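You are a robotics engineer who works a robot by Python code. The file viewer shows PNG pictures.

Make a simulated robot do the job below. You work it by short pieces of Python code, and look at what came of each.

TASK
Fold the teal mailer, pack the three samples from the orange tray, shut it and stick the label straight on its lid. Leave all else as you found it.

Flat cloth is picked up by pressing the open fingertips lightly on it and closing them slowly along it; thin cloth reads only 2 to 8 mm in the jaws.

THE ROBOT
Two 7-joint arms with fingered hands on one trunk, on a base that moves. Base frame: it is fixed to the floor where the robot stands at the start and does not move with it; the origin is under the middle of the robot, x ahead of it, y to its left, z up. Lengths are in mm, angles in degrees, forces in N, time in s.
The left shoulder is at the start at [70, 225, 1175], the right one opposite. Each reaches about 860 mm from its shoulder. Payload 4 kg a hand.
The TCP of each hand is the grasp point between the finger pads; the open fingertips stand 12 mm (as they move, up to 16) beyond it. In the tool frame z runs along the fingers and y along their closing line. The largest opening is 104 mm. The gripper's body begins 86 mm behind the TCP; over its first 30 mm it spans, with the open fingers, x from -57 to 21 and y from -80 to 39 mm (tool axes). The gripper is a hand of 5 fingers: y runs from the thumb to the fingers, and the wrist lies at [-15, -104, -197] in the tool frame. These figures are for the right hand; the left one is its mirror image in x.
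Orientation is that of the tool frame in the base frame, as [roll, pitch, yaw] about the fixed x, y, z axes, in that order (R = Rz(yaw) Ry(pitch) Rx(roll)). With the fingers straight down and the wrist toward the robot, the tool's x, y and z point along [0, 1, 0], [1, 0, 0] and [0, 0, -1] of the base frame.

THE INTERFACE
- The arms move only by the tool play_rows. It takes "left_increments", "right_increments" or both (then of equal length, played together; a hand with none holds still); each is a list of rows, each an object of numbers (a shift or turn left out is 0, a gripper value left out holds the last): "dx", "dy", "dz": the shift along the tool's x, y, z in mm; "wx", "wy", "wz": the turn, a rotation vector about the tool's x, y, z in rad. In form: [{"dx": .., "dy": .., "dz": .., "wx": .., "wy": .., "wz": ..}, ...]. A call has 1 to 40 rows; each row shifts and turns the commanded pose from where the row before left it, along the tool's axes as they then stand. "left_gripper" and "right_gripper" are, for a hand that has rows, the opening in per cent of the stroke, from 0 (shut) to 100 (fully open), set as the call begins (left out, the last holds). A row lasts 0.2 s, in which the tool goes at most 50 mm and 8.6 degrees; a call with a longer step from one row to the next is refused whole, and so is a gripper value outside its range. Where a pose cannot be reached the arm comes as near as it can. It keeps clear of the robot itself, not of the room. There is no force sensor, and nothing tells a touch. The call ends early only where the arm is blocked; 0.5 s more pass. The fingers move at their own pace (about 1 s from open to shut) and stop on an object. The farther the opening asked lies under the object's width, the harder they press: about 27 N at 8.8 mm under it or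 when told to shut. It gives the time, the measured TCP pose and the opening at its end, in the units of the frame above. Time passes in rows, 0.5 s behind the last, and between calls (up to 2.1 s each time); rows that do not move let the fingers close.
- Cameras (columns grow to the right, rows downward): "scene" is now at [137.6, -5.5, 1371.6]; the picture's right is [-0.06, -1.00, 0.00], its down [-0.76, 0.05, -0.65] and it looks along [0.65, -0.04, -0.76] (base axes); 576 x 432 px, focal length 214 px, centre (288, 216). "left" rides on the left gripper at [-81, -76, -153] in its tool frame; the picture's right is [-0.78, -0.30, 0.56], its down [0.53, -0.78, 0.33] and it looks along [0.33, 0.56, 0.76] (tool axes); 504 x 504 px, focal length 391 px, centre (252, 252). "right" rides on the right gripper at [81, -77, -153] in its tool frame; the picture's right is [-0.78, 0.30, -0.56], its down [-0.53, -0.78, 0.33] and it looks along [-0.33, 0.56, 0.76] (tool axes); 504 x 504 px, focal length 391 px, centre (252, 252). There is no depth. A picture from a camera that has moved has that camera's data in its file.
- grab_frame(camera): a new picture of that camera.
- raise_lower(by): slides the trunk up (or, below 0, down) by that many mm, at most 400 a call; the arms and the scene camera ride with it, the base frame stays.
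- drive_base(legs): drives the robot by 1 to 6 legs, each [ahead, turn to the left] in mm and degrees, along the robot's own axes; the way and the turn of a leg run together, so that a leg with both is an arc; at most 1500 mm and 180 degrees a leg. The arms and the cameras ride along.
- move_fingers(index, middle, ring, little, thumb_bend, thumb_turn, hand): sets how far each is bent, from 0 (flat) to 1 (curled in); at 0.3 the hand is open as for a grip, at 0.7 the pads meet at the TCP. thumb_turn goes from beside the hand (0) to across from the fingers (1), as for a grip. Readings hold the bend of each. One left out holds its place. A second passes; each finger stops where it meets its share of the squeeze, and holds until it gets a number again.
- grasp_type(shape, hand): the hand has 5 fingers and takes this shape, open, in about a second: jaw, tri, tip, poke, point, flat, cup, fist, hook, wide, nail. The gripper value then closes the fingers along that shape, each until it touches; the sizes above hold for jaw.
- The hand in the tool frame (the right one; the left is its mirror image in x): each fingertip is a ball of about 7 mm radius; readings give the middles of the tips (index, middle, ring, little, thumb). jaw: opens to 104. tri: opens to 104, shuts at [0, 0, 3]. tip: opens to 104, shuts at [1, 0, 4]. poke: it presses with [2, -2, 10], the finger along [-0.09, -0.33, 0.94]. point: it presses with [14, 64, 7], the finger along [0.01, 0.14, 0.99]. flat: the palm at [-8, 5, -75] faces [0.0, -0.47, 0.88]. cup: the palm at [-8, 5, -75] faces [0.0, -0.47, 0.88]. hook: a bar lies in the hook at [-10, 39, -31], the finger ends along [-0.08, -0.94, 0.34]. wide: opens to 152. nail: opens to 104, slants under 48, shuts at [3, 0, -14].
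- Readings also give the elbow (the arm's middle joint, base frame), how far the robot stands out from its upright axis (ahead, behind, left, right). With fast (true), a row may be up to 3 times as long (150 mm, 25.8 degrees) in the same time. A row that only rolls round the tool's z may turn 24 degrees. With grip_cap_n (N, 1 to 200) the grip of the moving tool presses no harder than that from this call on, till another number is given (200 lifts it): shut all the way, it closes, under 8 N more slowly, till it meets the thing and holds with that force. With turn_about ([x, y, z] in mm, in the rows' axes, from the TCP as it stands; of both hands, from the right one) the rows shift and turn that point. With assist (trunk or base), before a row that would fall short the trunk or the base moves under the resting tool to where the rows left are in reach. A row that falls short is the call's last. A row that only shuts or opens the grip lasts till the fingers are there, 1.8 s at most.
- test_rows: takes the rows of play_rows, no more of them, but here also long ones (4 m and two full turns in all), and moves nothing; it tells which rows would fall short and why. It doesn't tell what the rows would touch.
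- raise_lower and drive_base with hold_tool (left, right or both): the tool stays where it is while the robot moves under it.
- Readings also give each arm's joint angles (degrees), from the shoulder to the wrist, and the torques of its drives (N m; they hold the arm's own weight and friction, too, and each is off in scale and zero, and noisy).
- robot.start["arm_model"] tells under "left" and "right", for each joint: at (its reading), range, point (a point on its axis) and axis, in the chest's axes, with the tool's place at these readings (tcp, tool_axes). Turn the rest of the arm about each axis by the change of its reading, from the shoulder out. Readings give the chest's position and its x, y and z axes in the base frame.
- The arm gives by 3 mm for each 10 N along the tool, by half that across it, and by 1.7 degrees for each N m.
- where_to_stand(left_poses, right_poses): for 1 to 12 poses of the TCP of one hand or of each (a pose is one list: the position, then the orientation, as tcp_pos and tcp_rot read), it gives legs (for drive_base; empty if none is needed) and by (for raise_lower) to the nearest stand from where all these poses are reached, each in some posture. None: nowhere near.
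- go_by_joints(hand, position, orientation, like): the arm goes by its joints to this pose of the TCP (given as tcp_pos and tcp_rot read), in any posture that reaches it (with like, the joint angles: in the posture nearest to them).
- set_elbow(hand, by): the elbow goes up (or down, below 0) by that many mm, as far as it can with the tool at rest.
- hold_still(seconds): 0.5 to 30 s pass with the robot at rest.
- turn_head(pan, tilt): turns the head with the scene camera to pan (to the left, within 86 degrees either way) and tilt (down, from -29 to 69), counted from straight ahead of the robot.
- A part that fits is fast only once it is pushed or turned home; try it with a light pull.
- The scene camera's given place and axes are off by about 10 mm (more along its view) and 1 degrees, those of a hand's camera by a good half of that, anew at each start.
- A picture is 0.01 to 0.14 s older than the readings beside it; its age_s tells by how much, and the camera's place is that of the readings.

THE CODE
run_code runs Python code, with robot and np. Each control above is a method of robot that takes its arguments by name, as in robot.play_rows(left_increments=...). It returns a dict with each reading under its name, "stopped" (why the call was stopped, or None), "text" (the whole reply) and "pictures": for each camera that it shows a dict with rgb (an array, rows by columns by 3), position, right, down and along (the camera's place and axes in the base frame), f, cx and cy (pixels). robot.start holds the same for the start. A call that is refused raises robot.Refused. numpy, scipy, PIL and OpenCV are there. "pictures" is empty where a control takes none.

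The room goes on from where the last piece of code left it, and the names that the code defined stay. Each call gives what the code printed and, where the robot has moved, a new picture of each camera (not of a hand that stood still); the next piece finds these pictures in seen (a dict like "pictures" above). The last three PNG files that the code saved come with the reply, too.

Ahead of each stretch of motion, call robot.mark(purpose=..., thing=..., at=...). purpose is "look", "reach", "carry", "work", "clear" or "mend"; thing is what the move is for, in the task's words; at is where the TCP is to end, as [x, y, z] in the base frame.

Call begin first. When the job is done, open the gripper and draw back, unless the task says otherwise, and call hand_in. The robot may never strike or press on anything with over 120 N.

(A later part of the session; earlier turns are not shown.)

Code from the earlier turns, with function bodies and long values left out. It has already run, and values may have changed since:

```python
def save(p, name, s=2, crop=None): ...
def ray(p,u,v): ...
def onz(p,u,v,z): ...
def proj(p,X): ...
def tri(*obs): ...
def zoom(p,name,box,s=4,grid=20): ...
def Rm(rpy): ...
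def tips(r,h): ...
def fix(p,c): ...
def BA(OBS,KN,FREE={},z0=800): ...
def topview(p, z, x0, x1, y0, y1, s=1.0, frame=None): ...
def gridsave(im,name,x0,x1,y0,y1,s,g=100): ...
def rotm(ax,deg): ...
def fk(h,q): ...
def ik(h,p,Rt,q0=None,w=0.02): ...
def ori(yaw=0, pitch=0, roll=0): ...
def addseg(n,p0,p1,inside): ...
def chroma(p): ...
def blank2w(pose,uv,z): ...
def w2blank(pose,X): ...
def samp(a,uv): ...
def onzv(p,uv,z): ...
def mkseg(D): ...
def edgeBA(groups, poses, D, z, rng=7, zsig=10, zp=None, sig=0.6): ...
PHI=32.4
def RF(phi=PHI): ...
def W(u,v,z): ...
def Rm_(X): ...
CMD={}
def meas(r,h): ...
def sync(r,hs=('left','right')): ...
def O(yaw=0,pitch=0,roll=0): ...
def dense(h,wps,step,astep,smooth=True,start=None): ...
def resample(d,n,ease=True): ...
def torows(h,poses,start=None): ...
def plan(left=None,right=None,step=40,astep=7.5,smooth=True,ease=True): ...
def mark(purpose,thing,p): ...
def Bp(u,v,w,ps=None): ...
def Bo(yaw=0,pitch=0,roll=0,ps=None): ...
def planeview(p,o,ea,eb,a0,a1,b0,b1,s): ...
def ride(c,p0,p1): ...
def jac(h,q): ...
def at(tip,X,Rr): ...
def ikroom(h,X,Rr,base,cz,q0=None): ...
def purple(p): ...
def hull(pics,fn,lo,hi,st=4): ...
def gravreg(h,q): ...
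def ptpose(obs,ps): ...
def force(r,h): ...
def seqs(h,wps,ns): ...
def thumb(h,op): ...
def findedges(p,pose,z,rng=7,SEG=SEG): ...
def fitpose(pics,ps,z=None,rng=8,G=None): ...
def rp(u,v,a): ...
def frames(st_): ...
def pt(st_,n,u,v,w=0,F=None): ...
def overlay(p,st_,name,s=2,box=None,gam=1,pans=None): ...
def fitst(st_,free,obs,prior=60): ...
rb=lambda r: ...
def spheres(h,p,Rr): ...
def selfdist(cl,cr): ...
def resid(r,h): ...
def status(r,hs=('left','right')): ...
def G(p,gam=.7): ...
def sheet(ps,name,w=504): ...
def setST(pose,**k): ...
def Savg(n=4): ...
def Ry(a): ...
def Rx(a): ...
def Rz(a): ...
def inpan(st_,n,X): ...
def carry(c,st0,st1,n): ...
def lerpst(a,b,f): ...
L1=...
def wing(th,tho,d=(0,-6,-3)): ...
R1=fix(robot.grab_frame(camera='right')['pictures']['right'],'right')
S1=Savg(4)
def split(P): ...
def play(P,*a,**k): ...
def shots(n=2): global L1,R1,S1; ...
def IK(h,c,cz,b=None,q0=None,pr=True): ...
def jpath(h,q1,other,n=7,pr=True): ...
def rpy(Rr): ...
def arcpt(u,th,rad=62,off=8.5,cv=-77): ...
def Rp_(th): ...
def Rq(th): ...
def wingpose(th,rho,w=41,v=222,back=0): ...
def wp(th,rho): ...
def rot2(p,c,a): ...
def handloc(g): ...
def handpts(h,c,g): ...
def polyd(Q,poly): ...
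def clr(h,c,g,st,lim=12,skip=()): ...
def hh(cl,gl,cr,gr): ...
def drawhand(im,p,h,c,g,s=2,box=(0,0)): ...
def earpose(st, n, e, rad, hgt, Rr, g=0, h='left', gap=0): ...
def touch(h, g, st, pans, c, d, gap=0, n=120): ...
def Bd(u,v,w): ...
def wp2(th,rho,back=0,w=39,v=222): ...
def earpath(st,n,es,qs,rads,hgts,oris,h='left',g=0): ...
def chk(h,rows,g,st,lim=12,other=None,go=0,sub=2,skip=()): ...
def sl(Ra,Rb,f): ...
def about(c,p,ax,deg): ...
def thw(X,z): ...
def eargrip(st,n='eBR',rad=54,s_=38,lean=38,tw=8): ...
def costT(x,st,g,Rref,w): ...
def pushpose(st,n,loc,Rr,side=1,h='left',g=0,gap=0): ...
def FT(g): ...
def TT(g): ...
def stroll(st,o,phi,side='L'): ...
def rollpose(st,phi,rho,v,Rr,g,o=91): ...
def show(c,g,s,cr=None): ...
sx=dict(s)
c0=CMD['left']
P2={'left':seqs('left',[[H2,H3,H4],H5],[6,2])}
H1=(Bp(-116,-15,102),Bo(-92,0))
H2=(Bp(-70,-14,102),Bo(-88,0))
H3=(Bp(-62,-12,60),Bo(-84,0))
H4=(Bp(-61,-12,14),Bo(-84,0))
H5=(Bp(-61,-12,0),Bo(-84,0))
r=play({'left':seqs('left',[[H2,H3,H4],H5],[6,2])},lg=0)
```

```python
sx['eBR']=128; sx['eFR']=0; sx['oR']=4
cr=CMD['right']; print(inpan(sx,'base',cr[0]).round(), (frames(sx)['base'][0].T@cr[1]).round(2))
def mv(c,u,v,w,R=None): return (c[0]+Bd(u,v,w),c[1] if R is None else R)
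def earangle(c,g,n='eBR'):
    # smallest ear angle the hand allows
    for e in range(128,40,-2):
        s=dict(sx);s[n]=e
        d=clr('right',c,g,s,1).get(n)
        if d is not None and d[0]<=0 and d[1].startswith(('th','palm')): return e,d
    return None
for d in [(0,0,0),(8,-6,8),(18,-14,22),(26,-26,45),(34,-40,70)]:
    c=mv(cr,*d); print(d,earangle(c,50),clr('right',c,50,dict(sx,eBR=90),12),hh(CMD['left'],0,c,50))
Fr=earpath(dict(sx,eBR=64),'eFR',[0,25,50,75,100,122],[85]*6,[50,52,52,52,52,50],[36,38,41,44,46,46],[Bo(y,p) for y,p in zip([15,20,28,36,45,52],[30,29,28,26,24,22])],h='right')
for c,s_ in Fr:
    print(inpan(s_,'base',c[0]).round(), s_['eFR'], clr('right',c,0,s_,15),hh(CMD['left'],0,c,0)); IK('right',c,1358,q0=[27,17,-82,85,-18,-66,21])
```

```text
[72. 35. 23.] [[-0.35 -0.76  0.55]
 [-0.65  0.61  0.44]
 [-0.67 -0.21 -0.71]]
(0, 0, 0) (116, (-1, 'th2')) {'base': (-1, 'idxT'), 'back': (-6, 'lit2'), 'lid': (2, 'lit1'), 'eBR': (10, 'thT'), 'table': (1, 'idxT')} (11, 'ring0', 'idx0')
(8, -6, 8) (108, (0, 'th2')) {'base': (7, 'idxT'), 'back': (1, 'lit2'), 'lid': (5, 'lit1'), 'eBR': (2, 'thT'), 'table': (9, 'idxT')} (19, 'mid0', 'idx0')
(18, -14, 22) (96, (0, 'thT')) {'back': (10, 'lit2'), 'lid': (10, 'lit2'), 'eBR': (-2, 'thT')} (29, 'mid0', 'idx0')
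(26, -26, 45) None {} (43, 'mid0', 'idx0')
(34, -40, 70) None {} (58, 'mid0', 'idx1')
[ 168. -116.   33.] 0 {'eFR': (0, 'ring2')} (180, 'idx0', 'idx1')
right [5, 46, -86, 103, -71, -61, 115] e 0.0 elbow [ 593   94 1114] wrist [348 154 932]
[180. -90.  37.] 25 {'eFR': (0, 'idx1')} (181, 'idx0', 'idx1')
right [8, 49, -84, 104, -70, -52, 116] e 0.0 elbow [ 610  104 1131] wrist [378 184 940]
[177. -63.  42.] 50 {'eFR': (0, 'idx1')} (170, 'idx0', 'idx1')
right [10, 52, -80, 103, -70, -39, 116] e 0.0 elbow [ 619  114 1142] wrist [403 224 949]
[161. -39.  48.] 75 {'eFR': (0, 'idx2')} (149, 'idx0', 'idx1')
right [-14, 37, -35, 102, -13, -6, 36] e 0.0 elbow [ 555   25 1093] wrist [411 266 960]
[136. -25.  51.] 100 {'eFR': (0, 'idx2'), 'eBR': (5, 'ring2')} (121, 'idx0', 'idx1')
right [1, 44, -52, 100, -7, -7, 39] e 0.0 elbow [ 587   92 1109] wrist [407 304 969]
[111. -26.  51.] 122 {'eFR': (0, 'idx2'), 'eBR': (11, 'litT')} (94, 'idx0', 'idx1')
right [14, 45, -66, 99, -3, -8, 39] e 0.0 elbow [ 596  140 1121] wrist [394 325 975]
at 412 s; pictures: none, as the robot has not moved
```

```python
H6=(Bp(-61,-12,5),Bo(-84,0))
Ra=[mv(cr,8,-7,7),mv(cr,22,-15,20),mv(cr,34,-26,45),mv(cr,48,-50,78,sl(cr[1],Fr[0][0][1],0.35))]
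F0=Fr[0][0]
Rb=[(Bp(150,-85,108),sl(cr[1],F0[1],0.75)),(Bp(166,-130,92),F0[1]),mv(F0,0,-18,20),mv(F0,0,-8,0)]
sB=dict(sx,eBR=66)
PA={'right':seqs('right',[Ra],[7])}; PA['left']=seqs('left',[H6],[2])+[H6]*5
chk('right',PA['right'],30,sB,10,CMD['left'])
CMD['right']=Ra[-1]; PB={'right':seqs('right',[Rb],[8])}; chk('right',PB['right'],0,sB,10,CMD['left']); CMD['right']=cr
t=play({'right':PA['right']+PB['right']+seqs('right',[[c for c,_ in Fr]],[12])[3:]},test=True)
```

```text
0 [77 30 28] {'base': (4, 'idxT'), 'back': (1, 'lit2'), 'lid': (6, 'lit1'), 'table': (6, 'idxT')} (17, 'mid0', 'idx0') wrist [196 359 980]
1 [89 22 39] {'back': (7, 'lit2'), 'lid': (10, 'lit1')} (28, 'mid0', 'idx0') wrist [207 350 992]
2 [99 15 53] {} (40, 'mid0', 'idx0') wrist [ 215  342 1006]
3 [106   8  68] {} (52, 'idx0', 'idx0') wrist [ 222  334 1021]
4 [112  -1  82] {} (70, 'mid0', 'idx0') wrist [ 242  319 1033]
5 [117 -11  95] {} (86, 'mid0', 'idx1') wrist [ 261  302 1043]
6 [120 -15 101] {} (94, 'mid0', 'idx1') wrist [ 269  295 1047]
0 [125 -27 102] {} (106, 'idx0', 'idx1') wrist [ 278  280 1045]
1 [136 -52 105] {} (125, 'idx0', 'idx1') wrist [ 298  246 1040]
2 [146 -77 107] {} (148, 'idx0', 'idx1') wrist [ 316  213 1032]
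3 [ 156 -101  102] {} (168, 'idx0', 'idx2') wrist [ 331  180 1016]
4 [ 164 -125   93] {} (187, 'idx0', 'idx2') wrist [342 147 995]
5 [ 167 -132   70] {} (190, 'idx0', 'idx2') wrist [345 138 969]
6 [ 167 -130   44] {} (187, 'idx0', 'idx1') wrist [346 141 943]
7 [ 168 -124   33] {'eFR': (8, 'ring1')} (184, 'idx0', 'idx1') wrist [347 146 932]
37 rows: every row is in reach
right fingertips at the last pose, as now bent (base frame): [[502.0, 8.0, 826.0], [518.0, 4.0, 827.0], [533.0, 1.0, 829.0], [549.0, -1.0, 841.0], [509.0, -4.0, 821.0]]
at 412 s; pictures: scene
```

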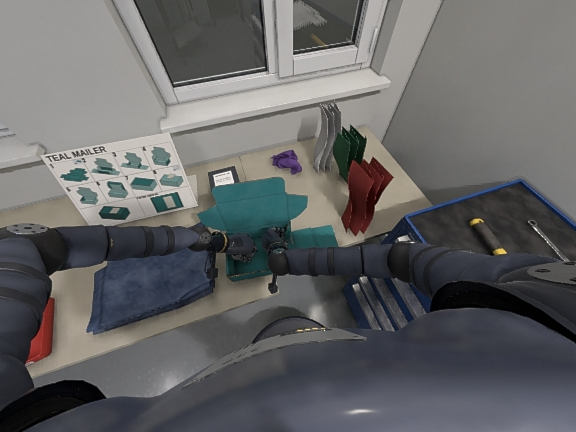

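```python
mark('clear','back-right ear of the teal mailer',Ra[-1][0])
r=play(PA,rg=30); shots(); overlay(S1,sB,'a.png',5,(170,140,370,300)); overlay(L1,sB,'b.png',2,None,0.7); overlay(R1,sB,'c.png',2,None,0.7)
```

```text
t 415.1 stopped None chest z 1356.3 tilt [-0.0014 -0.0007]
  right room [272.5 443.3 879.4] err [-1.2 -2.3 -2.7] aerr [-0.  -0.3 -0. ] F [-0.1  0.   0.4] open 31.1 elbow [ 550  175 1095] q [19, 35, -76, 114, -24, -68, 37]
  left room [ 95.7 472.9 794.3] err [1.  0.7 8.3] aerr [ 0.2 -0.2  0.2] F [-3.9  0.1 18.3] open 0.0 elbow [-202  414 1221] q [64, 30, -123, 81, 122, -13, -68]
at 415 s; pictures: scene, right, left, a.png, b.png, c.png
```

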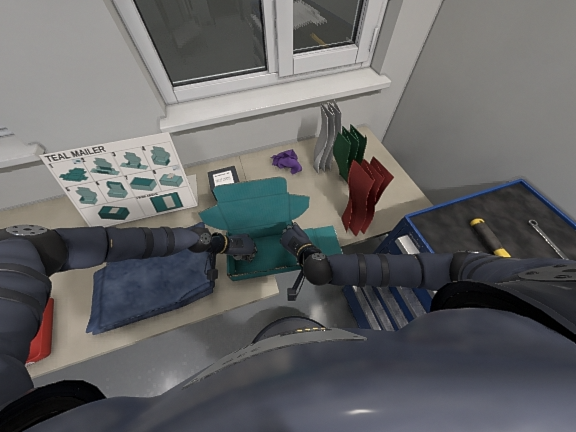

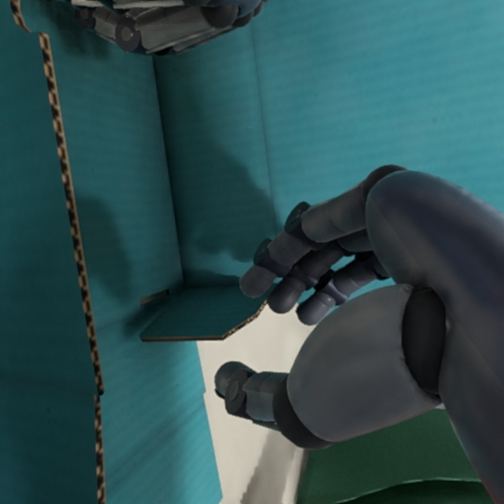

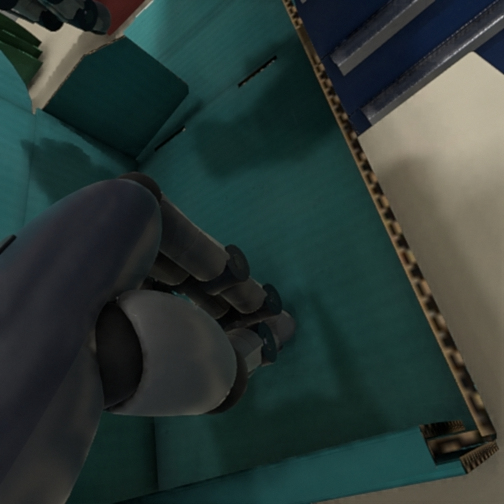

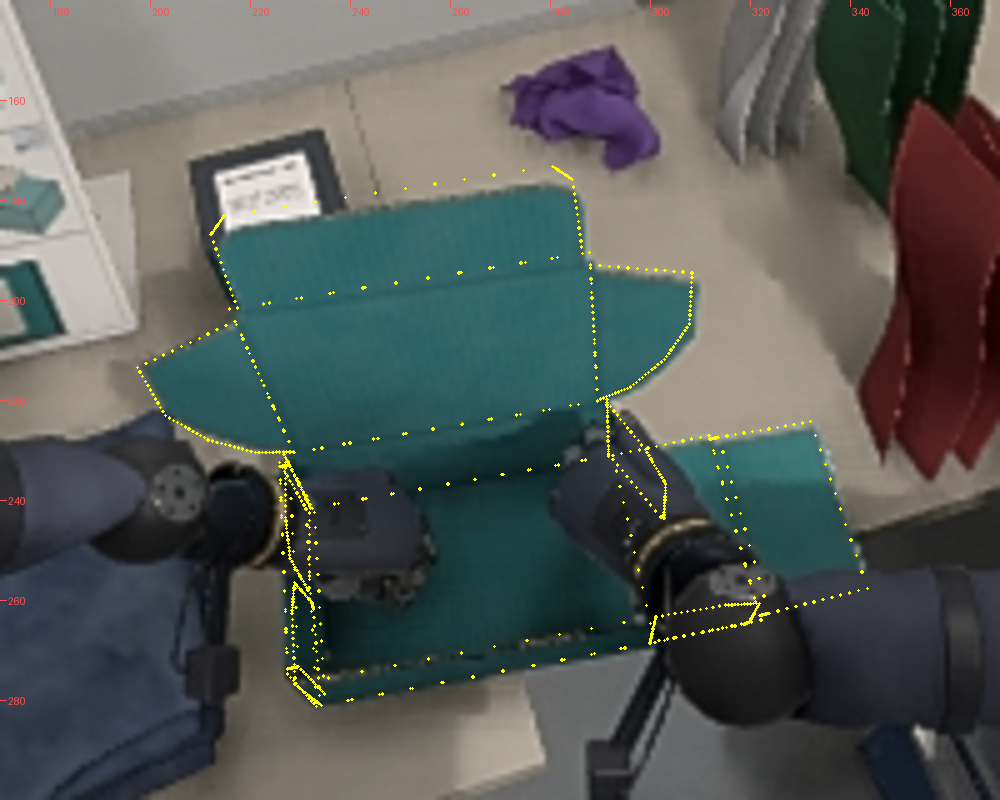

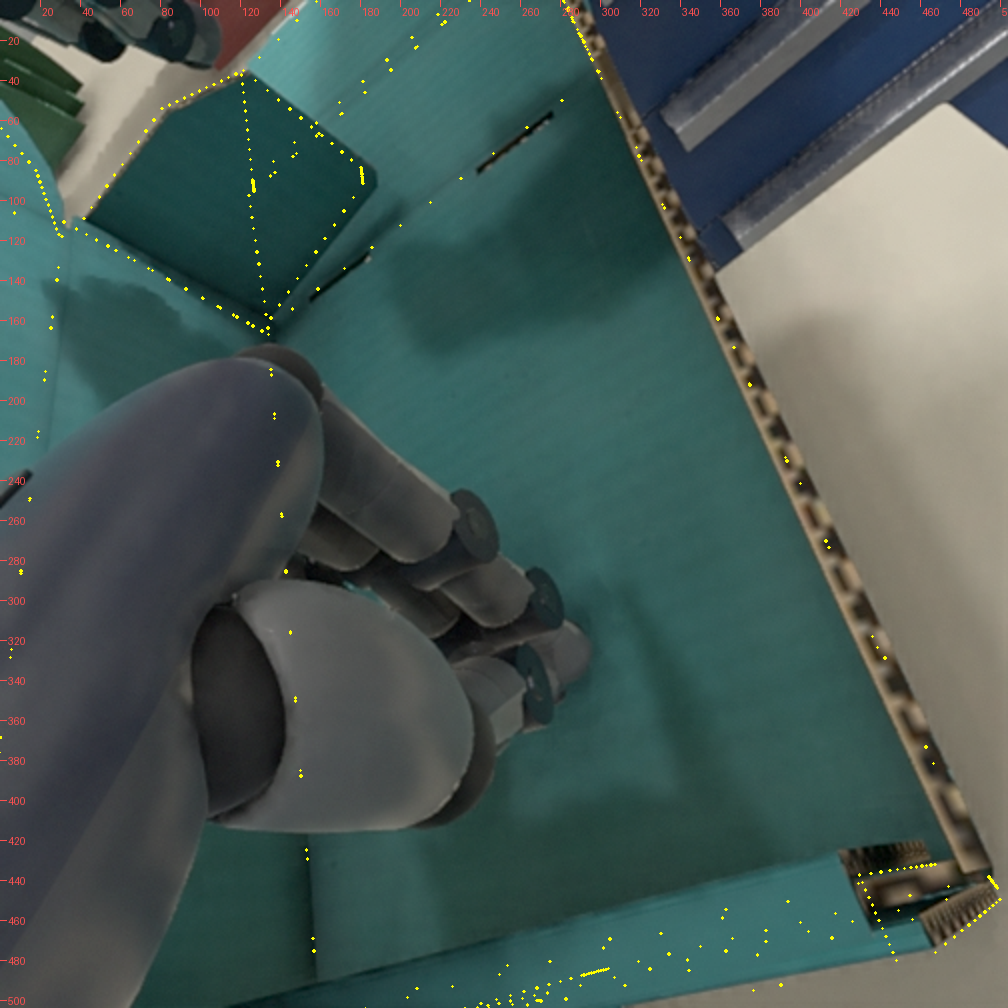

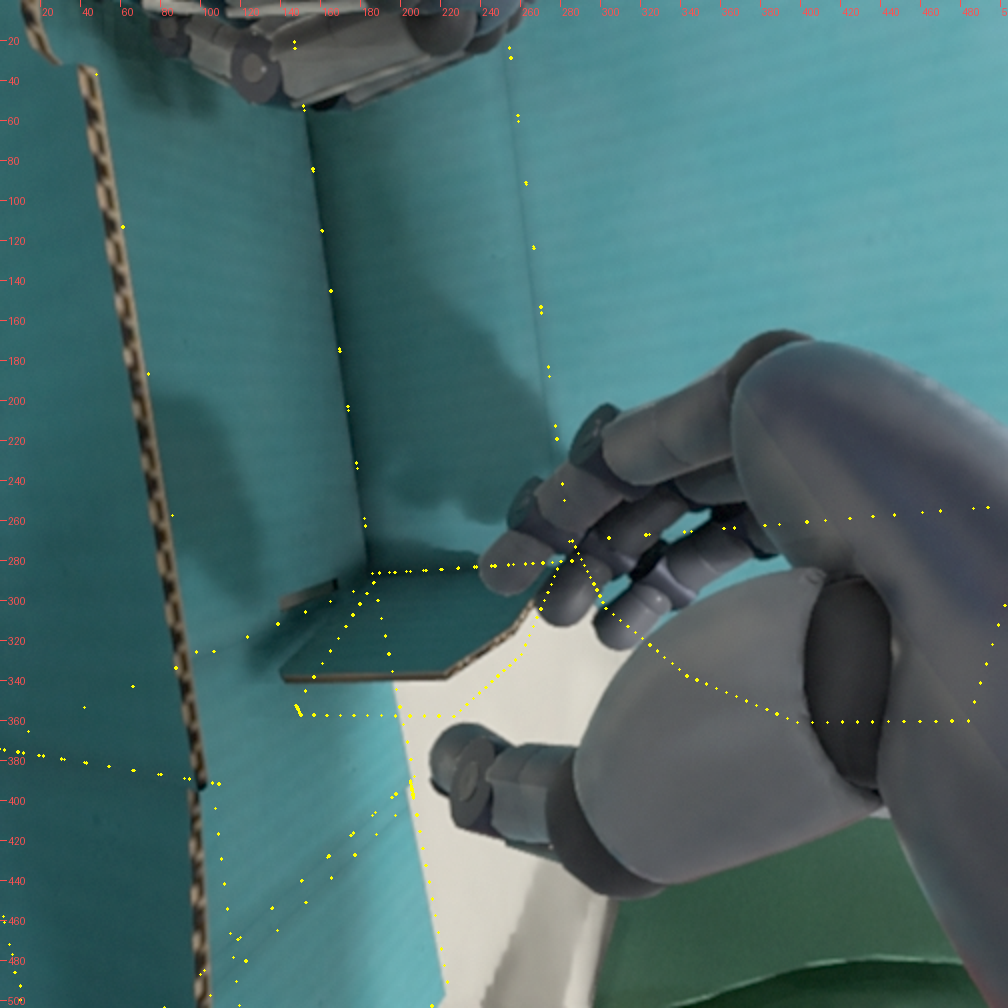

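```python
obs=[(L1,('base',115.3,-24.5,1.5),(239,85.5)),(L1,('base',115.3,-55.5,1.5),(276,57)),(L1,('base',115.3,24.5,1.5),(185,129)),(L1,('base',115.3,55.5,1.5),(155,150)),(L1,('front',-117.5,-153,0),(495,438)),
(R1,('front',117.5,-153,0),(101,393)),(R1,('front',11,-153,0),(45,34)),(R1,('eBR',190,135,0),(223,338)),(R1,('eBR',190,82,0),(140,338)),(R1,('base',115.3,24.5,1.5),(140,301)),(R1,('base',115.3,55.5,1.5),(168,291)),
(S1,('wR',177,275,0),(309.8,197)),(S1,('wL',-177,275,0),(198.8,214.5)),(S1,('iR',280,70.6,0),(333,225.3)),(L1,('eBR',190,135,0),(124,35)),(L1,('eBR',190,82,0),(189,90))]
sx=fitst(sB,['u','v','a','front','back','eBR','oR'],obs)
pose=np.array([*W(sx['u'],sx['v'],0)[:2],sx['a']+PHI])
Fr=earpath(sx,'eFR',[0,25,50,75,100,125],[86,87,87,86,85,85],[50,52,52,52,52,50],[36,38,41,44,46,46],[Bo(y,p) for y,p in zip([15,20,28,36,45,52],[30,29,28,26,24,22])],h='right')
for c,s_ in Fr: print(inpan(s_,'base',c[0]).round(), s_['eFR'], clr('right',c,0,s_,15),hh(CMD['left'],0,c,0))
```

```text
{'u': 157.1, 'v': 474.6, 'a': -8.2, 'front': 85.5, 'back': 83.8, 'eBR': 78.4, 'oR': 4.5} res [-0.7  1.4  0.3  1.2  0.  -1.8 -0.1 -0.1  0.8 10.2  2.4  1.2  0.1  1.2
  0.4 -0.5 -0.3  1.5  0.2  3.5  0.9  2.4 -1.  -3.2 -0.5 -3.2 -0.  -0.
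  1.1  3.4  1.  -1.6]
[ 168. -115.   33.] 0 {'eFR': (0, 'ring2')} (180, 'idx0', 'idx1')
[179. -88.  37.] 25 {'eFR': (0, 'idx1')} (180, 'idx0', 'idx1')
[176. -61.  42.] 50 {'eFR': (0, 'idx1')} (170, 'idx0', 'idx1')
[161. -38.  47.] 75 {'eFR': (0, 'idx2')} (149, 'idx0', 'idx1')
[136. -25.  51.] 100 {'eFR': (0, 'idx2'), 'eBR': (2, 'ring2')} (121, 'idx0', 'idx1')
[107. -27.  51.] 125 {'eFR': (0, 'idx2'), 'eBR': (-2, 'litT')} (90, 'idx0', 'idx1')
at 415 s; pictures: none, as the robot has not moved
```

```python
Fr=earpath(sx,'eFR',[0,25,50,75,100,126],[87,88,88,87,86,85],[50,52,51,49,46,44],[36,38,41,45,48,50],[Bo(y,p) for y,p in zip([15,20,26,32,38,44],[30,29,28,26,24,22])],h='right')
for c,s_ in Fr: print(inpan(s_,'base',c[0]).round(), s_['eFR'], clr('right',c,0,s_,15),hh(CMD['left'],0,c,0))
print([(n,np.round(p).tolist()) for p,r_,n in handloc(100) if n[:3] in('idx','th0','th1','th2','thT')])
def FTr(g): return FT(g)*np.array([-1,1,1])
def strR(st,o,phi):
    s=dict(st); s['oR']=o; s['tR']=phi/2; s['iR']=phi/2
    if o>55:
        for e in('eFR','eBR'): s[e]=max(s.get(e,0),min(90,o+8))
    return s
def rollR(st,o,phi,rho,v,Rr,g):
    s=strR(st,o,phi); nrm=frames(s)['iR'][0][:,2]
    return touch('right',g,s,['iR'],at(FTr(g),pt(s,'iR',206+rho,v,-70),Rr),nrm),s
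def showR(c,g,s,q0=None):
    print(s['oR'],s['tR']*2,'tcp',inpan(s,'base',c[0]).round(),'th',inpan(s,'base',c[0]+c[1]@TT(g)).round(),'idx',inpan(s,'base',c[0]+c[1]@FTr(g)).round(),'inpanel',inpan(s,'iR',c[0]+c[1]@FTr(g)).round(),{k:v for k,v in clr('right',c,g,s,10).items() if k!='table'},hh(CMD['left'],0,c,g)[0])
    return IK('right',c,1357,q0=q0)
sC=dict(sx,eFR=68)
q=[10,40,-70,100,-20,-60,30]
LP=[]
for o,phi,rho,v,y,p in [(4.5,0,38,-56,12,42),(15,0,38,-55,15,42),(30,0,40,-52,24,39),(45,0,42,-48,34,34),(60,0,44,-44,46,28),(75,0,44,-40,60,22),(90,5,44,-34,72,16),(91,35,44,-28,80,10),(91,65,44,-24,86,5)]:
    c,s_=rollR(sC,o,phi,rho,v,Bo(y,p),100); q=showR(c,100,s_,q); LP.append((c,s_))
```

```text
[ 168. -114.   34.] 0 {'eFR': (0, 'ring2')} (180, 'idx0', 'idx1')
[179. -87.  38.] 25 {'eFR': (0, 'idx1')} (180, 'idx0', 'idx1')
[175. -61.  42.] 50 {'eFR': (0, 'idx1')} (169, 'idx0', 'idx1')
[159. -40.  47.] 75 {'eFR': (0, 'idx2')} (149, 'idx0', 'idx1')
[135. -31.  51.] 100 {'eFR': (0, 'idx2'), 'eBR': (8, 'ring2')} (122, 'idx0', 'idx1')
[107. -35.  54.] 126 {'front': (15, 'th1'), 'eFR': (0, 'idx2'), 'eBR': (7, 'lit2')} (92, 'idx0', 'idx1')
[('idx0', [6.0, 33.0, -73.0]), ('idx0', [6.0, 44.0, -63.0]), ('idx0', [6.0, 54.0, -52.0]), ('idx1', [6.0, 65.0, -42.0]), ('idx1', [6.0, 66.0, -33.0]), ('idx1', [6.0, 66.0, -25.0]), ('idx2', [6.0, 67.0, -17.0]), ('idx2', [6.0, 64.0, -10.0]), ('idx2', [6.0, 62.0, -3.0]), ('idxT', [6.0, 59.0, 4.0]), ('th0', [0.0, -22.0, -92.0]), ('th0', [0.0, -31.0, -77.0]), ('th0', [0.0, -39.0, -61.0]), ('th1', [0.0, -48.0, -46.0]), ('th1', [0.0, -51.0, -37.0]), ('th1', [0.0, -54.0, -28.0]), ('th2', [0.0, -57.0, -19.0]), ('th2', [0.0, -58.0, -12.0]), ('th2', [0.0, -59.0, -4.0]), ('thT', [0.0, -60.0, 3.0])]
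4.5 0.0 tcp [ 263. -100.  -73.] th [ 272. -142. -116.] idx [247. -56. -37.] inpanel [244. -56. -47.] {'iR': (0, 'mid1')} 261
right [6, 34, -95, 59, -89, -74, 155] e 0.1 elbow [ 541  108 1074] wrist [432 130 784]
15 0.0 tcp [269. -98. -46.] th [ 280. -140.  -89.] idx [251. -55. -10.] inpanel [244. -55. -43.] {'iR': (0, 'idx1')} 262
right [5, 41, -91, 68, -93, -71, 153] e 0.0 elbow [ 571   99 1095] wrist [449 133 811]
30 0.0 tcp [275. -94.  -7.] th [ 293. -135.  -47.] idx [250. -52.  27.] inpanel [246. -52. -41.] {'iR': (0, 'idx1')} 257
right [9, 52, -92, 81, -98, -62, 151] e 0.0 elbow [ 618  104 1139] wrist [486 149 861]
45 0.0 tcp [267. -87.  37.] th [ 294. -127.    1.] idx [234. -48.  67.] inpanel [248. -48. -32.] {'iR': (0, 'idx1')} 242
right [15, 62, -93, 95, -100, -48, 149] e 0.0 elbow [ 654  111 1189] wrist [508 180 923]
60 0.0 tcp [247. -77.  77.] th [ 284. -113.   46.] idx [204. -44. 101.] inpanel [250. -44. -22.] {'iR': (0, 'idx1')} 216
right [25, 68, -95, 105, -104, -30, 151] e 0.0 elbow [ 674  124 1230] wrist [516 226 983]
75 0.0 tcp [222. -63. 102.] th [269. -90.  77.] idx [170. -40. 120.] inpanel [250. -40. -17.] {'iR': (0, 'idx2')} 185
right [53, 68, -116, 108, -112, -17, 162] e 0.1 elbow [ 677  174 1264] wrist [ 511  287 1027]
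90 5.0 tcp [185. -46. 117.] th [239. -64.  98.] idx [128. -34. 130.] inpanel [250. -34. -11.] {'iR': (0, 'idx2')} 146
right [78, 55, -138, 109, -111, -13, 168] e 0.2 elbow [ 651  260 1302] wrist [ 479  347 1059]
91 35.0 tcp [159. -32. 120.] th [216. -42. 106.] idx [100. -28. 126.] inpanel [250. -28. -10.] {'iR': (0, 'idxT')} 118
right [88, 42, -147, 107, -108, -11, 172] e 1.5 elbow [ 607  323 1332] wrist [ 443  390 1077]
91 65.0 tcp [139. -22. 110.] th [198. -26. 101.] idx [ 80. -24. 111.] inpanel [250. -24. -10.] {'iR': (0, 'idxT')} 93
right [89, 34, -147, 104, -106, -6, 172] e 6.8 elbow [ 573  354 1336] wrist [ 409  414 1079]
at 415 s; pictures: none, as the robot has not moved
```

```python
PIP=np.array([6,65,-42.])
def rollK(st,o,phi,rho,v,Rr,g=100,ref=PIP):
    s=strR(st,o,phi); nrm=frames(s)['iR'][0][:,2]
    return touch('right',g,s,['iR','oR'],at(ref,pt(s,'iR',206+rho,v,-80),Rr),nrm),s
q=[10,40,-50,100,-10,-50,20]
LP=[]
for o,phi,rho,v,y,p in [(4.5,0,42,-62,12,26),(15,0,44,-60,16,26),(30,0,50,-55,26,26),(45,0,58,-50,38,25),(60,0,66,-45,50,23),(75,0,74,-40,62,19),(90,5,82,-35,73,14)]:
    c,s_=rollK(sC,o,phi,rho,v,Bo(y,p)); q=showR(c,100,s_,q); LP.append((c,s_)); print('    pip',inpan(s_,'iR',c[0]+c[1]@PIP).round(),'tips room',[Rm_(c[0]+c[1]@np.array(x)).round().astype(int).tolist() for x in ([6,59,4],[-11,59,4],[-28,60,0],[-43,57,-19])])
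for o,phi,rho,v,y,p in [(91,35,42,-28,80,10),(91,65,44,-24,86,5)]:
    c,s_=rollR(sC,o,phi,rho,v,Bo(y,p),100); q=showR(c,100,s_,q); LP.append((c,s_))
LQ=[]
for o,phi,rho,v,y,p,g in [(91,90,44,-22,90,2,65),(91,110,43,-20,92,0,55),(91,130,42,-19,94,0,55)]:
    c,s_=rollR(sC,o,phi,rho,v,Bo(y,p),g); q=showR(c,g,s_,q); LQ.append((c,s_))
```

```text
4.5 0.0 tcp [ 263. -100.  -74.] th [ 274. -151. -103.] idx [246. -48. -51.] inpanel [241. -48. -61.] {'iR': (0, 'ring0')} 258
right [0, 42, -77, 77, -83, -51, 139] e 0.1 elbow [ 578   80 1100] wrist [430 159 839]
    pip [248. -62. -17.] tips room [[394, 392, 730], [411, 394, 730], [428, 394, 734], [443, 384, 750]]
15 0.0 tcp [267. -97. -49.] th [ 281. -147.  -78.] idx [246. -46. -27.] inpanel [235. -46. -58.] {'iR': (0, 'idx0')} 254
right [0, 47, -76, 84, -84, -47, 137] e 0.0 elbow [ 599   75 1119] wrist [447 164 864]
    pip [250. -60. -17.] tips room [[394, 394, 754], [411, 397, 754], [428, 398, 758], [444, 389, 774]]
30 0.0 tcp [268. -88. -11.] th [ 291. -136.  -40.] idx [238. -42.  11.] inpanel [228. -42. -49.] {'iR': (0, 'idx0')} 244
right [3, 55, -77, 91, -90, -39, 139] e 0.0 elbow [ 631   84 1154] wrist [479 182 902]
    pip [256. -55. -14.] tips room [[387, 399, 792], [403, 404, 792], [420, 409, 796], [437, 403, 812]]
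45 0.0 tcp [261. -79.  27.] th [ 294. -121.   -1.] idx [222. -39.  48.] inpanel [227. -39. -38.] {'iR': (0, 'idx1')} 229
right [11, 63, -82, 98, -97, -30, 144] e 0.0 elbow [ 656  103 1191] wrist [506 212 942]
    pip [264. -50. -12.] tips room [[372, 404, 829], [386, 413, 829], [401, 421, 833], [420, 419, 849]]
60 0.0 tcp [244. -68.  60.] th [ 286. -103.   34.] idx [198. -37.  80.] inpanel [229. -37. -27.] {'iR': (0, 'idx1')} 207
right [29, 67, -95, 102, -106, -22, 153] e 0.1 elbow [ 670  136 1225] wrist [516 253 982]
    pip [272. -45. -12.] tips room [[348, 410, 861], [360, 421, 861], [373, 432, 865], [391, 434, 881]]
75 0.0 tcp [220. -57.  89.] th [270. -83.  67.] idx [167. -36. 105.] inpanel [234. -36. -18.] {'iR': (0, 'idx2')} 179
right [57, 64, -120, 106, -111, -15, 162] e 0.1 elbow [ 671  193 1263] wrist [ 507  302 1023]
    pip [280. -40. -14.] tips room [[318, 415, 886], [328, 429, 886], [338, 443, 890], [354, 449, 907]]
90 5.0 tcp [187. -45. 112.] th [242. -62.  95.] idx [129. -33. 122.] inpanel [243. -33. -12.] {'iR': (0, 'idx2')} 145
right [80, 53, -140, 108, -110, -12, 168] e 0.2 elbow [ 645  270 1306] wrist [ 477  354 1059]
    pip [288. -35. -21.] tips room [[280, 423, 903], [288, 438, 903], [295, 454, 908], [308, 464, 925]]
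91 35.0 tcp [160. -32. 118.] th [217. -42. 105.] idx [101. -28. 124.] inpanel [248. -28. -10.] {'iR': (0, 'idxT')} 118
right [88, 42, -147, 107, -108, -11, 172] e 1.7 elbow [ 607  323 1331] wrist [ 444  389 1076]
91 65.0 tcp [139. -22. 110.] th [198. -26. 101.] idx [ 80. -24. 111.] inpanel [250. -24. -10.] {'iR': (0, 'idxT')} 93
right [89, 34, -147, 104, -106, -6, 172] e 6.8 elbow [ 573  354 1336] wrist [ 409  414 1079]
91 90.0 tcp [111. -16.  99.] th [153. -16.  93.] idx [ 70. -22.  94.] inpanel [250. -22. -12.] {'iR': (0, 'idxT')} 72
right [89, 27, -147, 101, -103, -4, 172] e 8.6 elbow [ 536  379 1334] wrist [ 373  431 1074]
91 110.0 tcp [105. -13.  84.] th [141. -11.  79.] idx [ 69. -20.  78.] inpanel [249. -20. -12.] {'iR': (0, 'idxT')} 64
right [87, 23, -147, 98, -103, -3, 172] e 10.7 elbow [ 519  388 1325] wrist [ 359  437 1064]
91 130.0 tcp [109. -11.  68.] th [145.  -8.  64.] idx [ 74. -19.  62.] inpanel [248. -19. -12.] {'iR': (0, 'idxT')} 64
right [85, 23, -147, 96, -105, -4, 172] e 15.4 elbow [ 517  387 1313] wrist [ 362  436 1049]
at 415 s; pictures: none, as the robot has not moved
```

```python
LP=[]
for o,phi,rho,v,y,p in [(4.5,0,42,-62,12,26),(15,0,44,-62,14,26),(30,0,50,-59,22,26),(45,0,58,-52,36,25),(60,0,66,-45,49,23),(75,0,74,-40,61,19),(90,5,82,-35,72,14)]:
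    LP.append(rollK(sC,o,phi,rho,v,Bo(y,p)))
for o,phi,rho,v,y,p in [(91,35,42,-28,80,10),(91,65,44,-24,86,5)]: LP.append(rollR(sC,o,phi,rho,v,Bo(y,p),100))
cr=CMD['right']; F0=Fr[0][0]
Rb=[(Bp(150,-85,108),sl(cr[1],F0[1],0.75)),(Bp(166,-130,92),F0[1]),mv(F0,0,-18,20),mv(F0,0,-8,0)]
back=[Fr[4][0],mv(Fr[3][0],3,-1,2),(Bp(195,-72,52),Bo(24,26))]
rows1=seqs('right',[Rb,[c for c,_ in Fr],Fr[-1][0],back],[7,9,1,4])
K0=LP[0][0]
CMD['right']=rows1[-1]
rows2=seqs('right',[[(Bp(240,-122,52),Bo(16,26)),mv(K0,2,-46,66),mv(K0,2,-46,-6)]],[7])
chk('right',rows2,100,sC,12)
CMD['right']=rows2[-1]
rows3=seqs('right',[mv(K0,0,0,-6),[c for c,_ in LP]],[3,16])
CMD['right']=cr
print(len(rows1),len(rows2),len(rows3))
t=play({'right':rows1+rows2},test=True)
t=play({'right':(rows1+rows2)[::3]+[rows2[-1]]+rows3[1::2]+[c for c,_ in LQ]},test=True)
```

```text
0 [206 -84  52] {}  wrist [406 191 964]
1 [ 229 -110   52] {}  wrist [413 158 964]
2 [ 247 -129   35] {'table': (1, 'thT')}  wrist [419 135 948]
3 [ 260 -141    5] {'table': (-30, 'thT')}  wrist [424 120 917]
4 [ 265 -146  -28] {'iR': (7, 'ringT'), 'table': (-63, 'thT')}  wrist [426 114 884]
5 [ 265 -146  -64] {'table': (-98, 'thT')}  wrist [426 114 849]
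6 [ 265 -146  -80] {'table': (-114, 'thT')}  wrist [426 114 833]
21 7 19
30 rows: every row is in reach
right fingertips at the last pose, as now bent (base frame): [[474.0, -162.0, 706.0], [484.0, -176.0, 706.0], [492.0, -189.0, 710.0], [499.0, -204.0, 721.0], [443.0, -192.0, 686.0]]
39 rows: every row is in reach
right fingertips at the last pose, as now bent (base frame): [[503.0, 34.0, 843.0], [518.0, 43.0, 843.0], [532.0, 51.0, 847.0], [545.0, 60.0, 859.0], [531.0, -3.0, 844.0]]
at 415 s; pictures: scene
```

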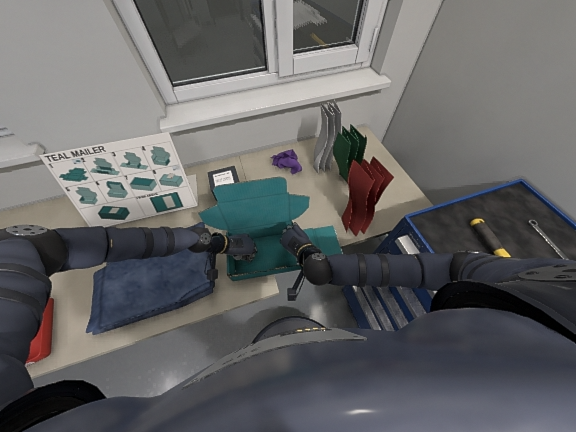

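```python
mark('reach','front-right ear of the teal mailer',F0[0])
r=play({'right':rows1[:7]},rg=0,quiet=True)
mark('work','front-right ear of the teal mailer',Fr[-1][0][0])
r=play({'right':rows1[7:]}); status(r,['left']); shots(); overlay(S1,sC,'a.png',5,(170,140,370,300)); overlay(R1,sC,'c.png',2,None,0.7)
```

```text
t 420.5 stopped None chest z 1358.5 tilt [-0.0011 -0.001 ]
  right room [336.7 373.2 831.6] err [-3.2 -2.3 -1.4] aerr [-0.1  0.1  0.3] F [ 0.2 -0.5  1. ] open 0.1 elbow [ 618   74 1143] q [-2, 53, -68, 108, -66, -39, 108]
t 420.5 stopped None chest z 1358.5 tilt [-0.0011 -0.001 ]
  left room [ 97.9 473.4 793.9] err [3.3 1.3 7.9] aerr [ 0.2 -0.3  0.2] F [-1.5 -0.4 17. ] open 0.0 elbow [-200  414 1221] q [64, 29, -123, 81, 122, -13, -68]
at 421 s; pictures: scene, right, a.png, c.png
```

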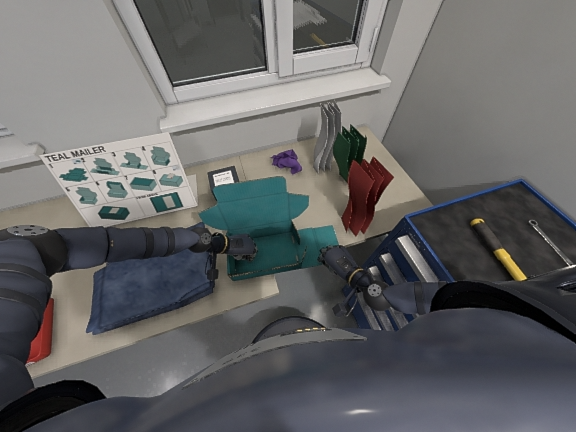

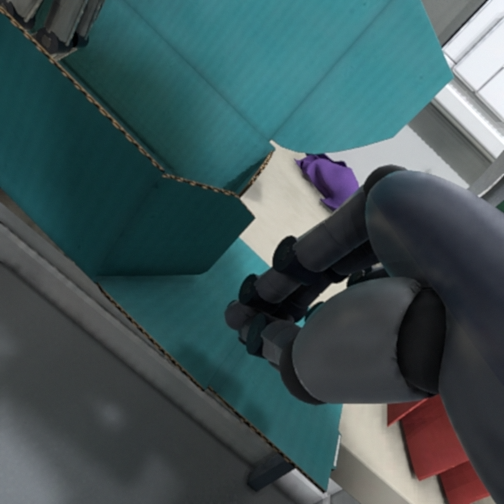

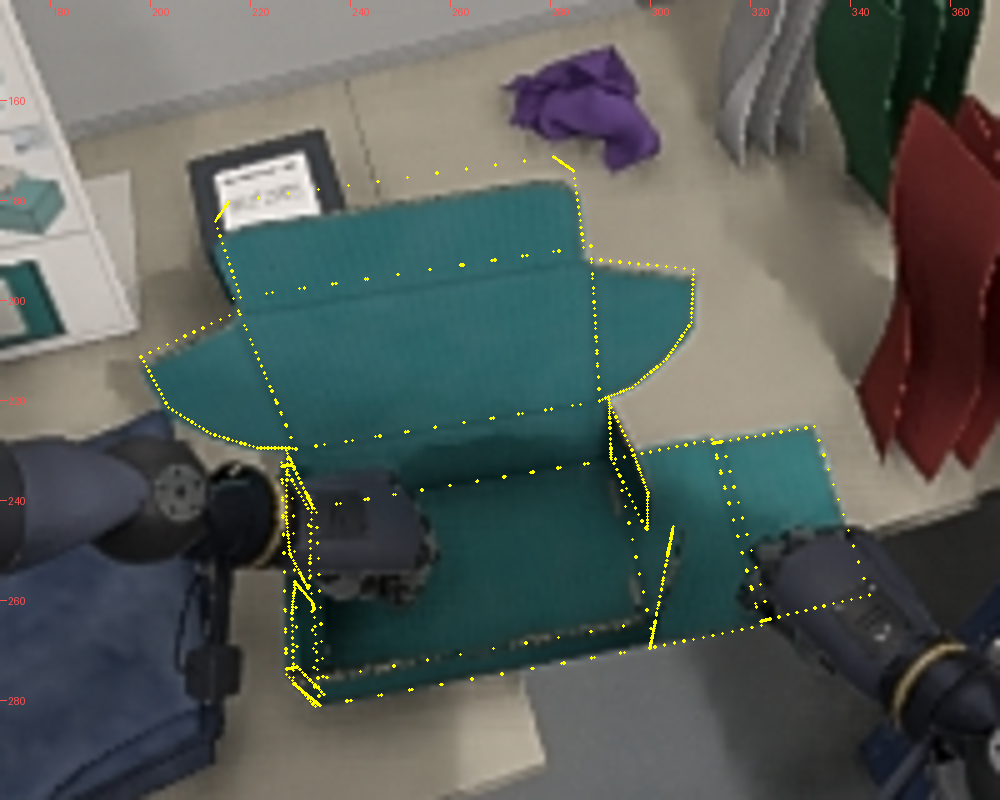

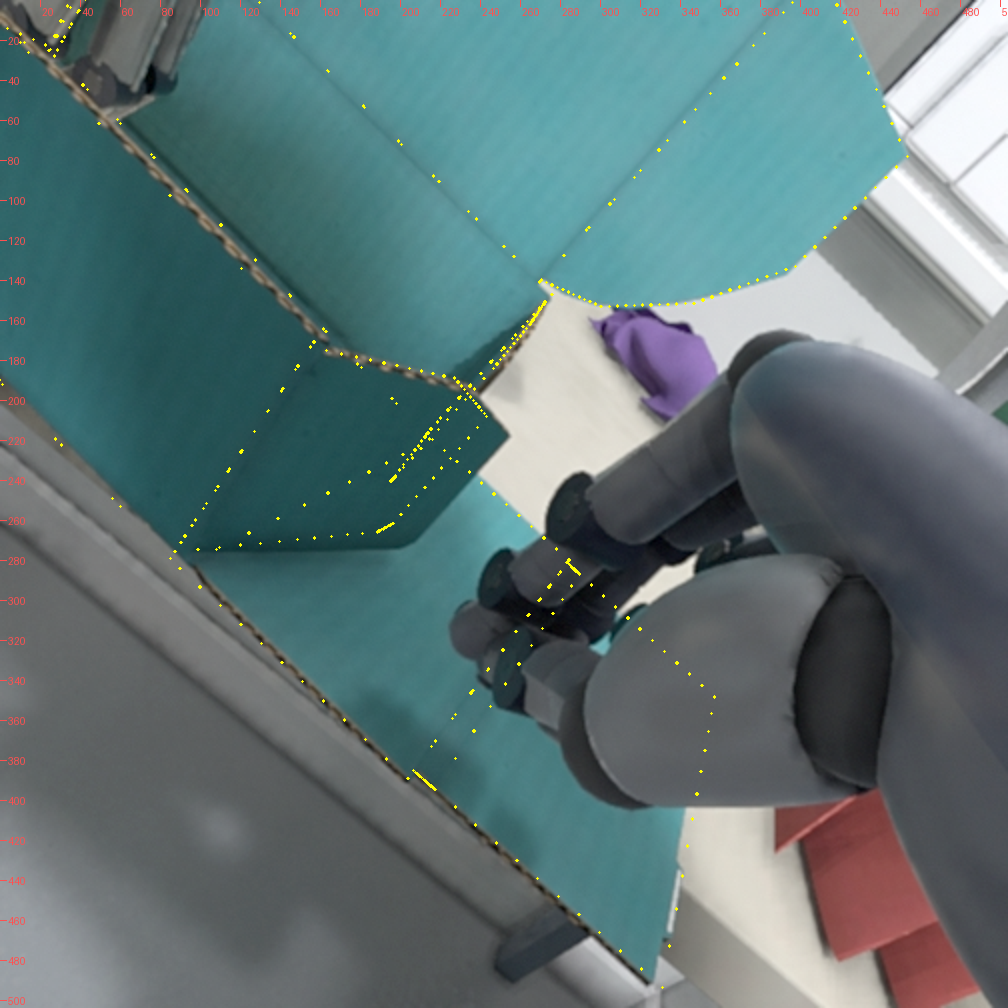

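```python
zoom(dict(rgb=G(R1,0.6)['rgb']) if isinstance(G(R1,0.6),dict) else dict(rgb=G(R1,0.6)),'a.png',(0,180,504,504),2)
print(Rm_(R1['position']).round())
for px in [(247,480),(256,491),(294,467),(276,455),(0,222),(0,240),(0,190),(80,275),(340,435),(383,402),(410,504)]:
    print(px,[Rm_(onz(R1,*px,z)).round().astype(int).tolist() for z in (780,750,400,100,0)])
```

```text
[297. 229. 930.]
(247, 480) [[384, 351, 780], [401, 375, 750], [602, 660, 400], [775, 904, 100], [833, 986, 0]]
(256, 491) [[390, 350, 780], [408, 374, 750], [624, 655, 400], [809, 896, 100], [871, 976, 0]]
(294, 467) [[409, 376, 780], [431, 405, 750], [693, 748, 400], [917, 1041, 100], [991, 1139, 0]]
(276, 455) [[396, 374, 780], [416, 403, 750], [648, 742, 400], [847, 1032, 100], [913, 1129, 0]]
(0, 222) [[215, 375, 780], [199, 405, 750], [7, 747, 400], [-157, 1039, 100], [-211, 1137, 0]]
(0, 240) [[224, 367, 780], [209, 395, 750], [37, 717, 400], [-110, 993, 100], [-159, 1085, 0]]
(0, 190) [[198, 392, 780], [179, 425, 750], [-52, 806, 400], [-250, 1132, 100], [-315, 1241, 0]]
(80, 275) [[259, 383, 780], [251, 413, 750], [162, 772, 400], [85, 1079, 100], [59, 1181, 0]]
(340, 435) [[441, 422, 780], [470, 460, 750], [806, 910, 400], [1094, 1295, 100], [1190, 1424, 0]]
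(383, 402) [[487, 490, 780], [525, 542, 750], [968, 1152, 400], [1347, 1675, 100], [1474, 1849, 0]]
(410, 504) [[504, 415, 780], [545, 452, 750], [1028, 886, 400], [1441, 1257, 100], [1579, 1381, 0]]
at 421 s; pictures: a.png
```

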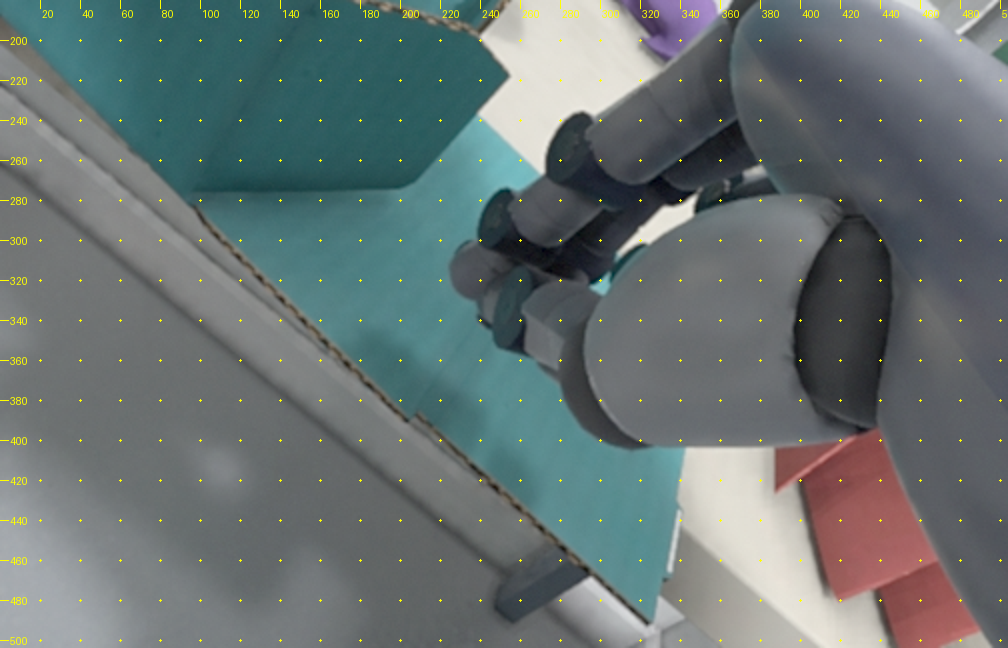

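```python
sC['eFR']=60
rows2=seqs('right',[[(Bp(240,-124,52),Bo(16,26)),mv(K0,2,-54,66),mv(K0,2,-52,10),mv(K0,1,-30,-7)]],[8])
chk('right',rows2,100,sC,12)
mark('reach','right side panel of the teal mailer',K0[0])
r=play({'right':rows2},rg=100); shots(); overlay(R1,sC,'c.png',2,None,0.7)
print(r['right_fingertips'])
```

```text
0 [205 -83  52] {}  wrist [406 192 964]
1 [ 226 -108   52] {}  wrist [412 162 964]
2 [ 244 -128   43] {'table': (9, 'thT')}  wrist [417 136 956]
3 [ 255 -142   16] {'table': (-19, 'thT')}  wrist [421 120 928]
4 [ 265 -154  -12] {'table': (-46, 'thT')}  wrist [424 106 900]
5 [ 265 -153  -44] {'table': (-79, 'thT')}  wrist [425 107 868]
6 [ 265 -141  -72] {'table': (-106, 'thT')}  wrist [426 118 841]
7 [ 264 -130  -81] {'table': (-115, 'thT')}  wrist [427 130 832]
t 422.7 stopped None chest z 1358.0 tilt [-0.0011 -0.001 ]
  right room [400.7 305.8 699.7] err [ 0.7 -2.6 -0.8] aerr [0.1 0.  0.1] F [-0.3  2.  -2. ] open 102.6 elbow [ 570   54 1097] q [-6, 41, -72, 75, -89, -51, 141]
[[5.9, 53.5, 4.0], [-11.1, 59.5, 4.1], [-28.3, 60.3, -0.1], [-42.6, 56.8, -18.6], [-0.2, -59.3, 1.6]]
at 423 s; pictures: scene, right, c.png
```

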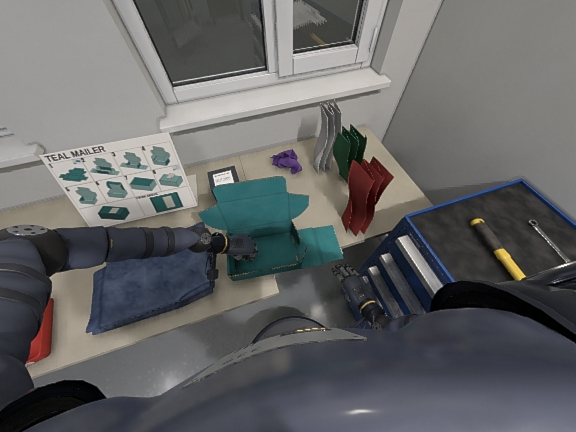

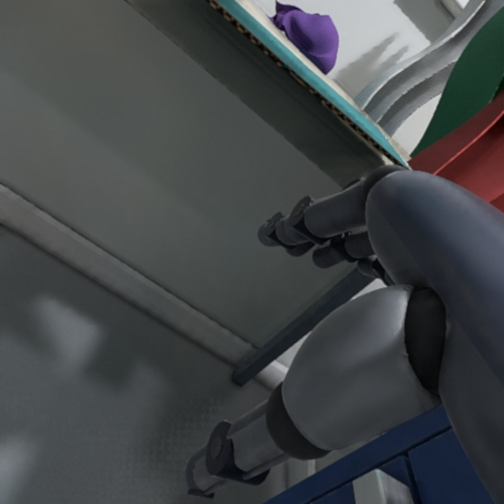

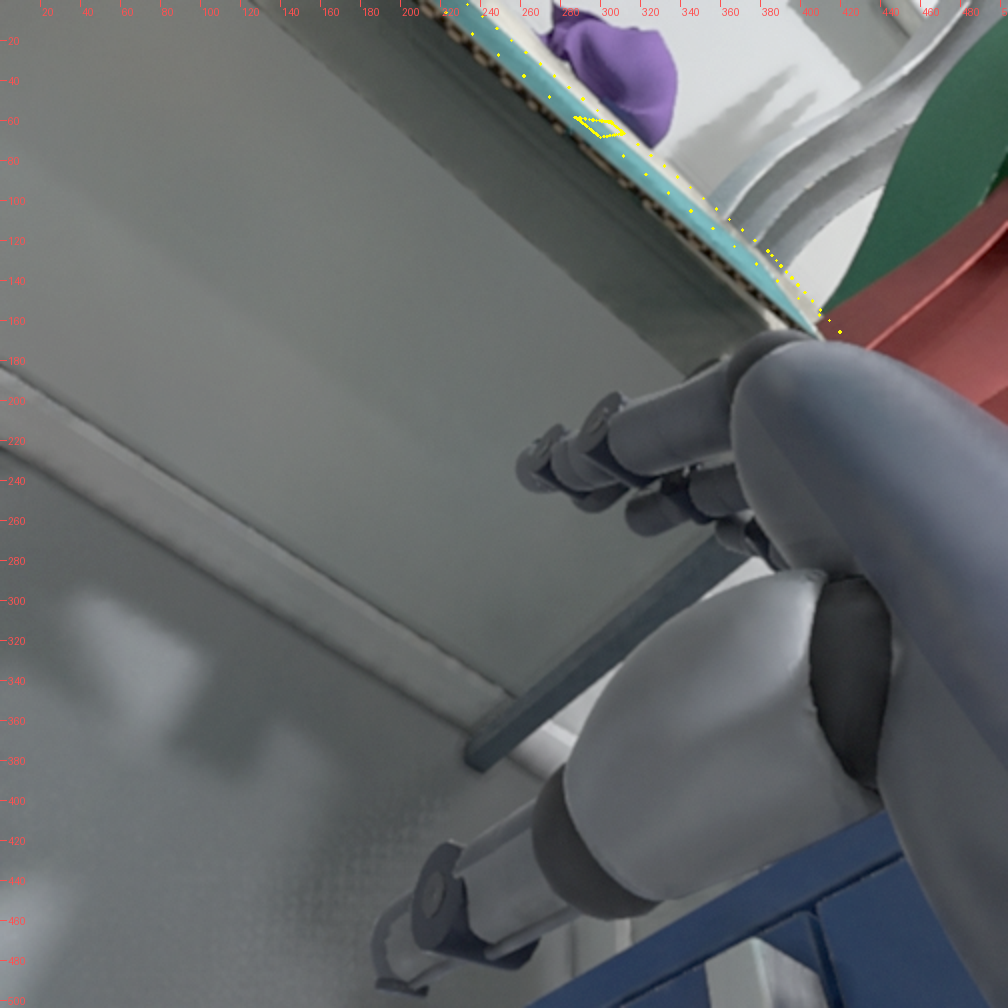

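```python
from PIL import ImageDraw
im=overlay(R1,sC,None,5,(230,100,430,300),0.7); d=ImageDraw.Draw(im)
X,rr,nm=handpts('right',meas(r,'right'),100)
for x,q_,n in zip(X,rr,nm):
    if n[:3] in('idx',):
        uv=(proj(R1,x)-[230,100])*5; R_=q_*391/((x-R1['position'])@R1['along'])*5
        d.ellipse([uv[0]-R_,uv[1]-R_,uv[0]+R_,uv[1]+R_],outline=(255,0,0))
im.save('a.png')
print(r['right_bend'])
```

```text
[0.33, 0.3, 0.3, 0.3, 0.3, 0.97]
at 423 s; pictures: a.png
```

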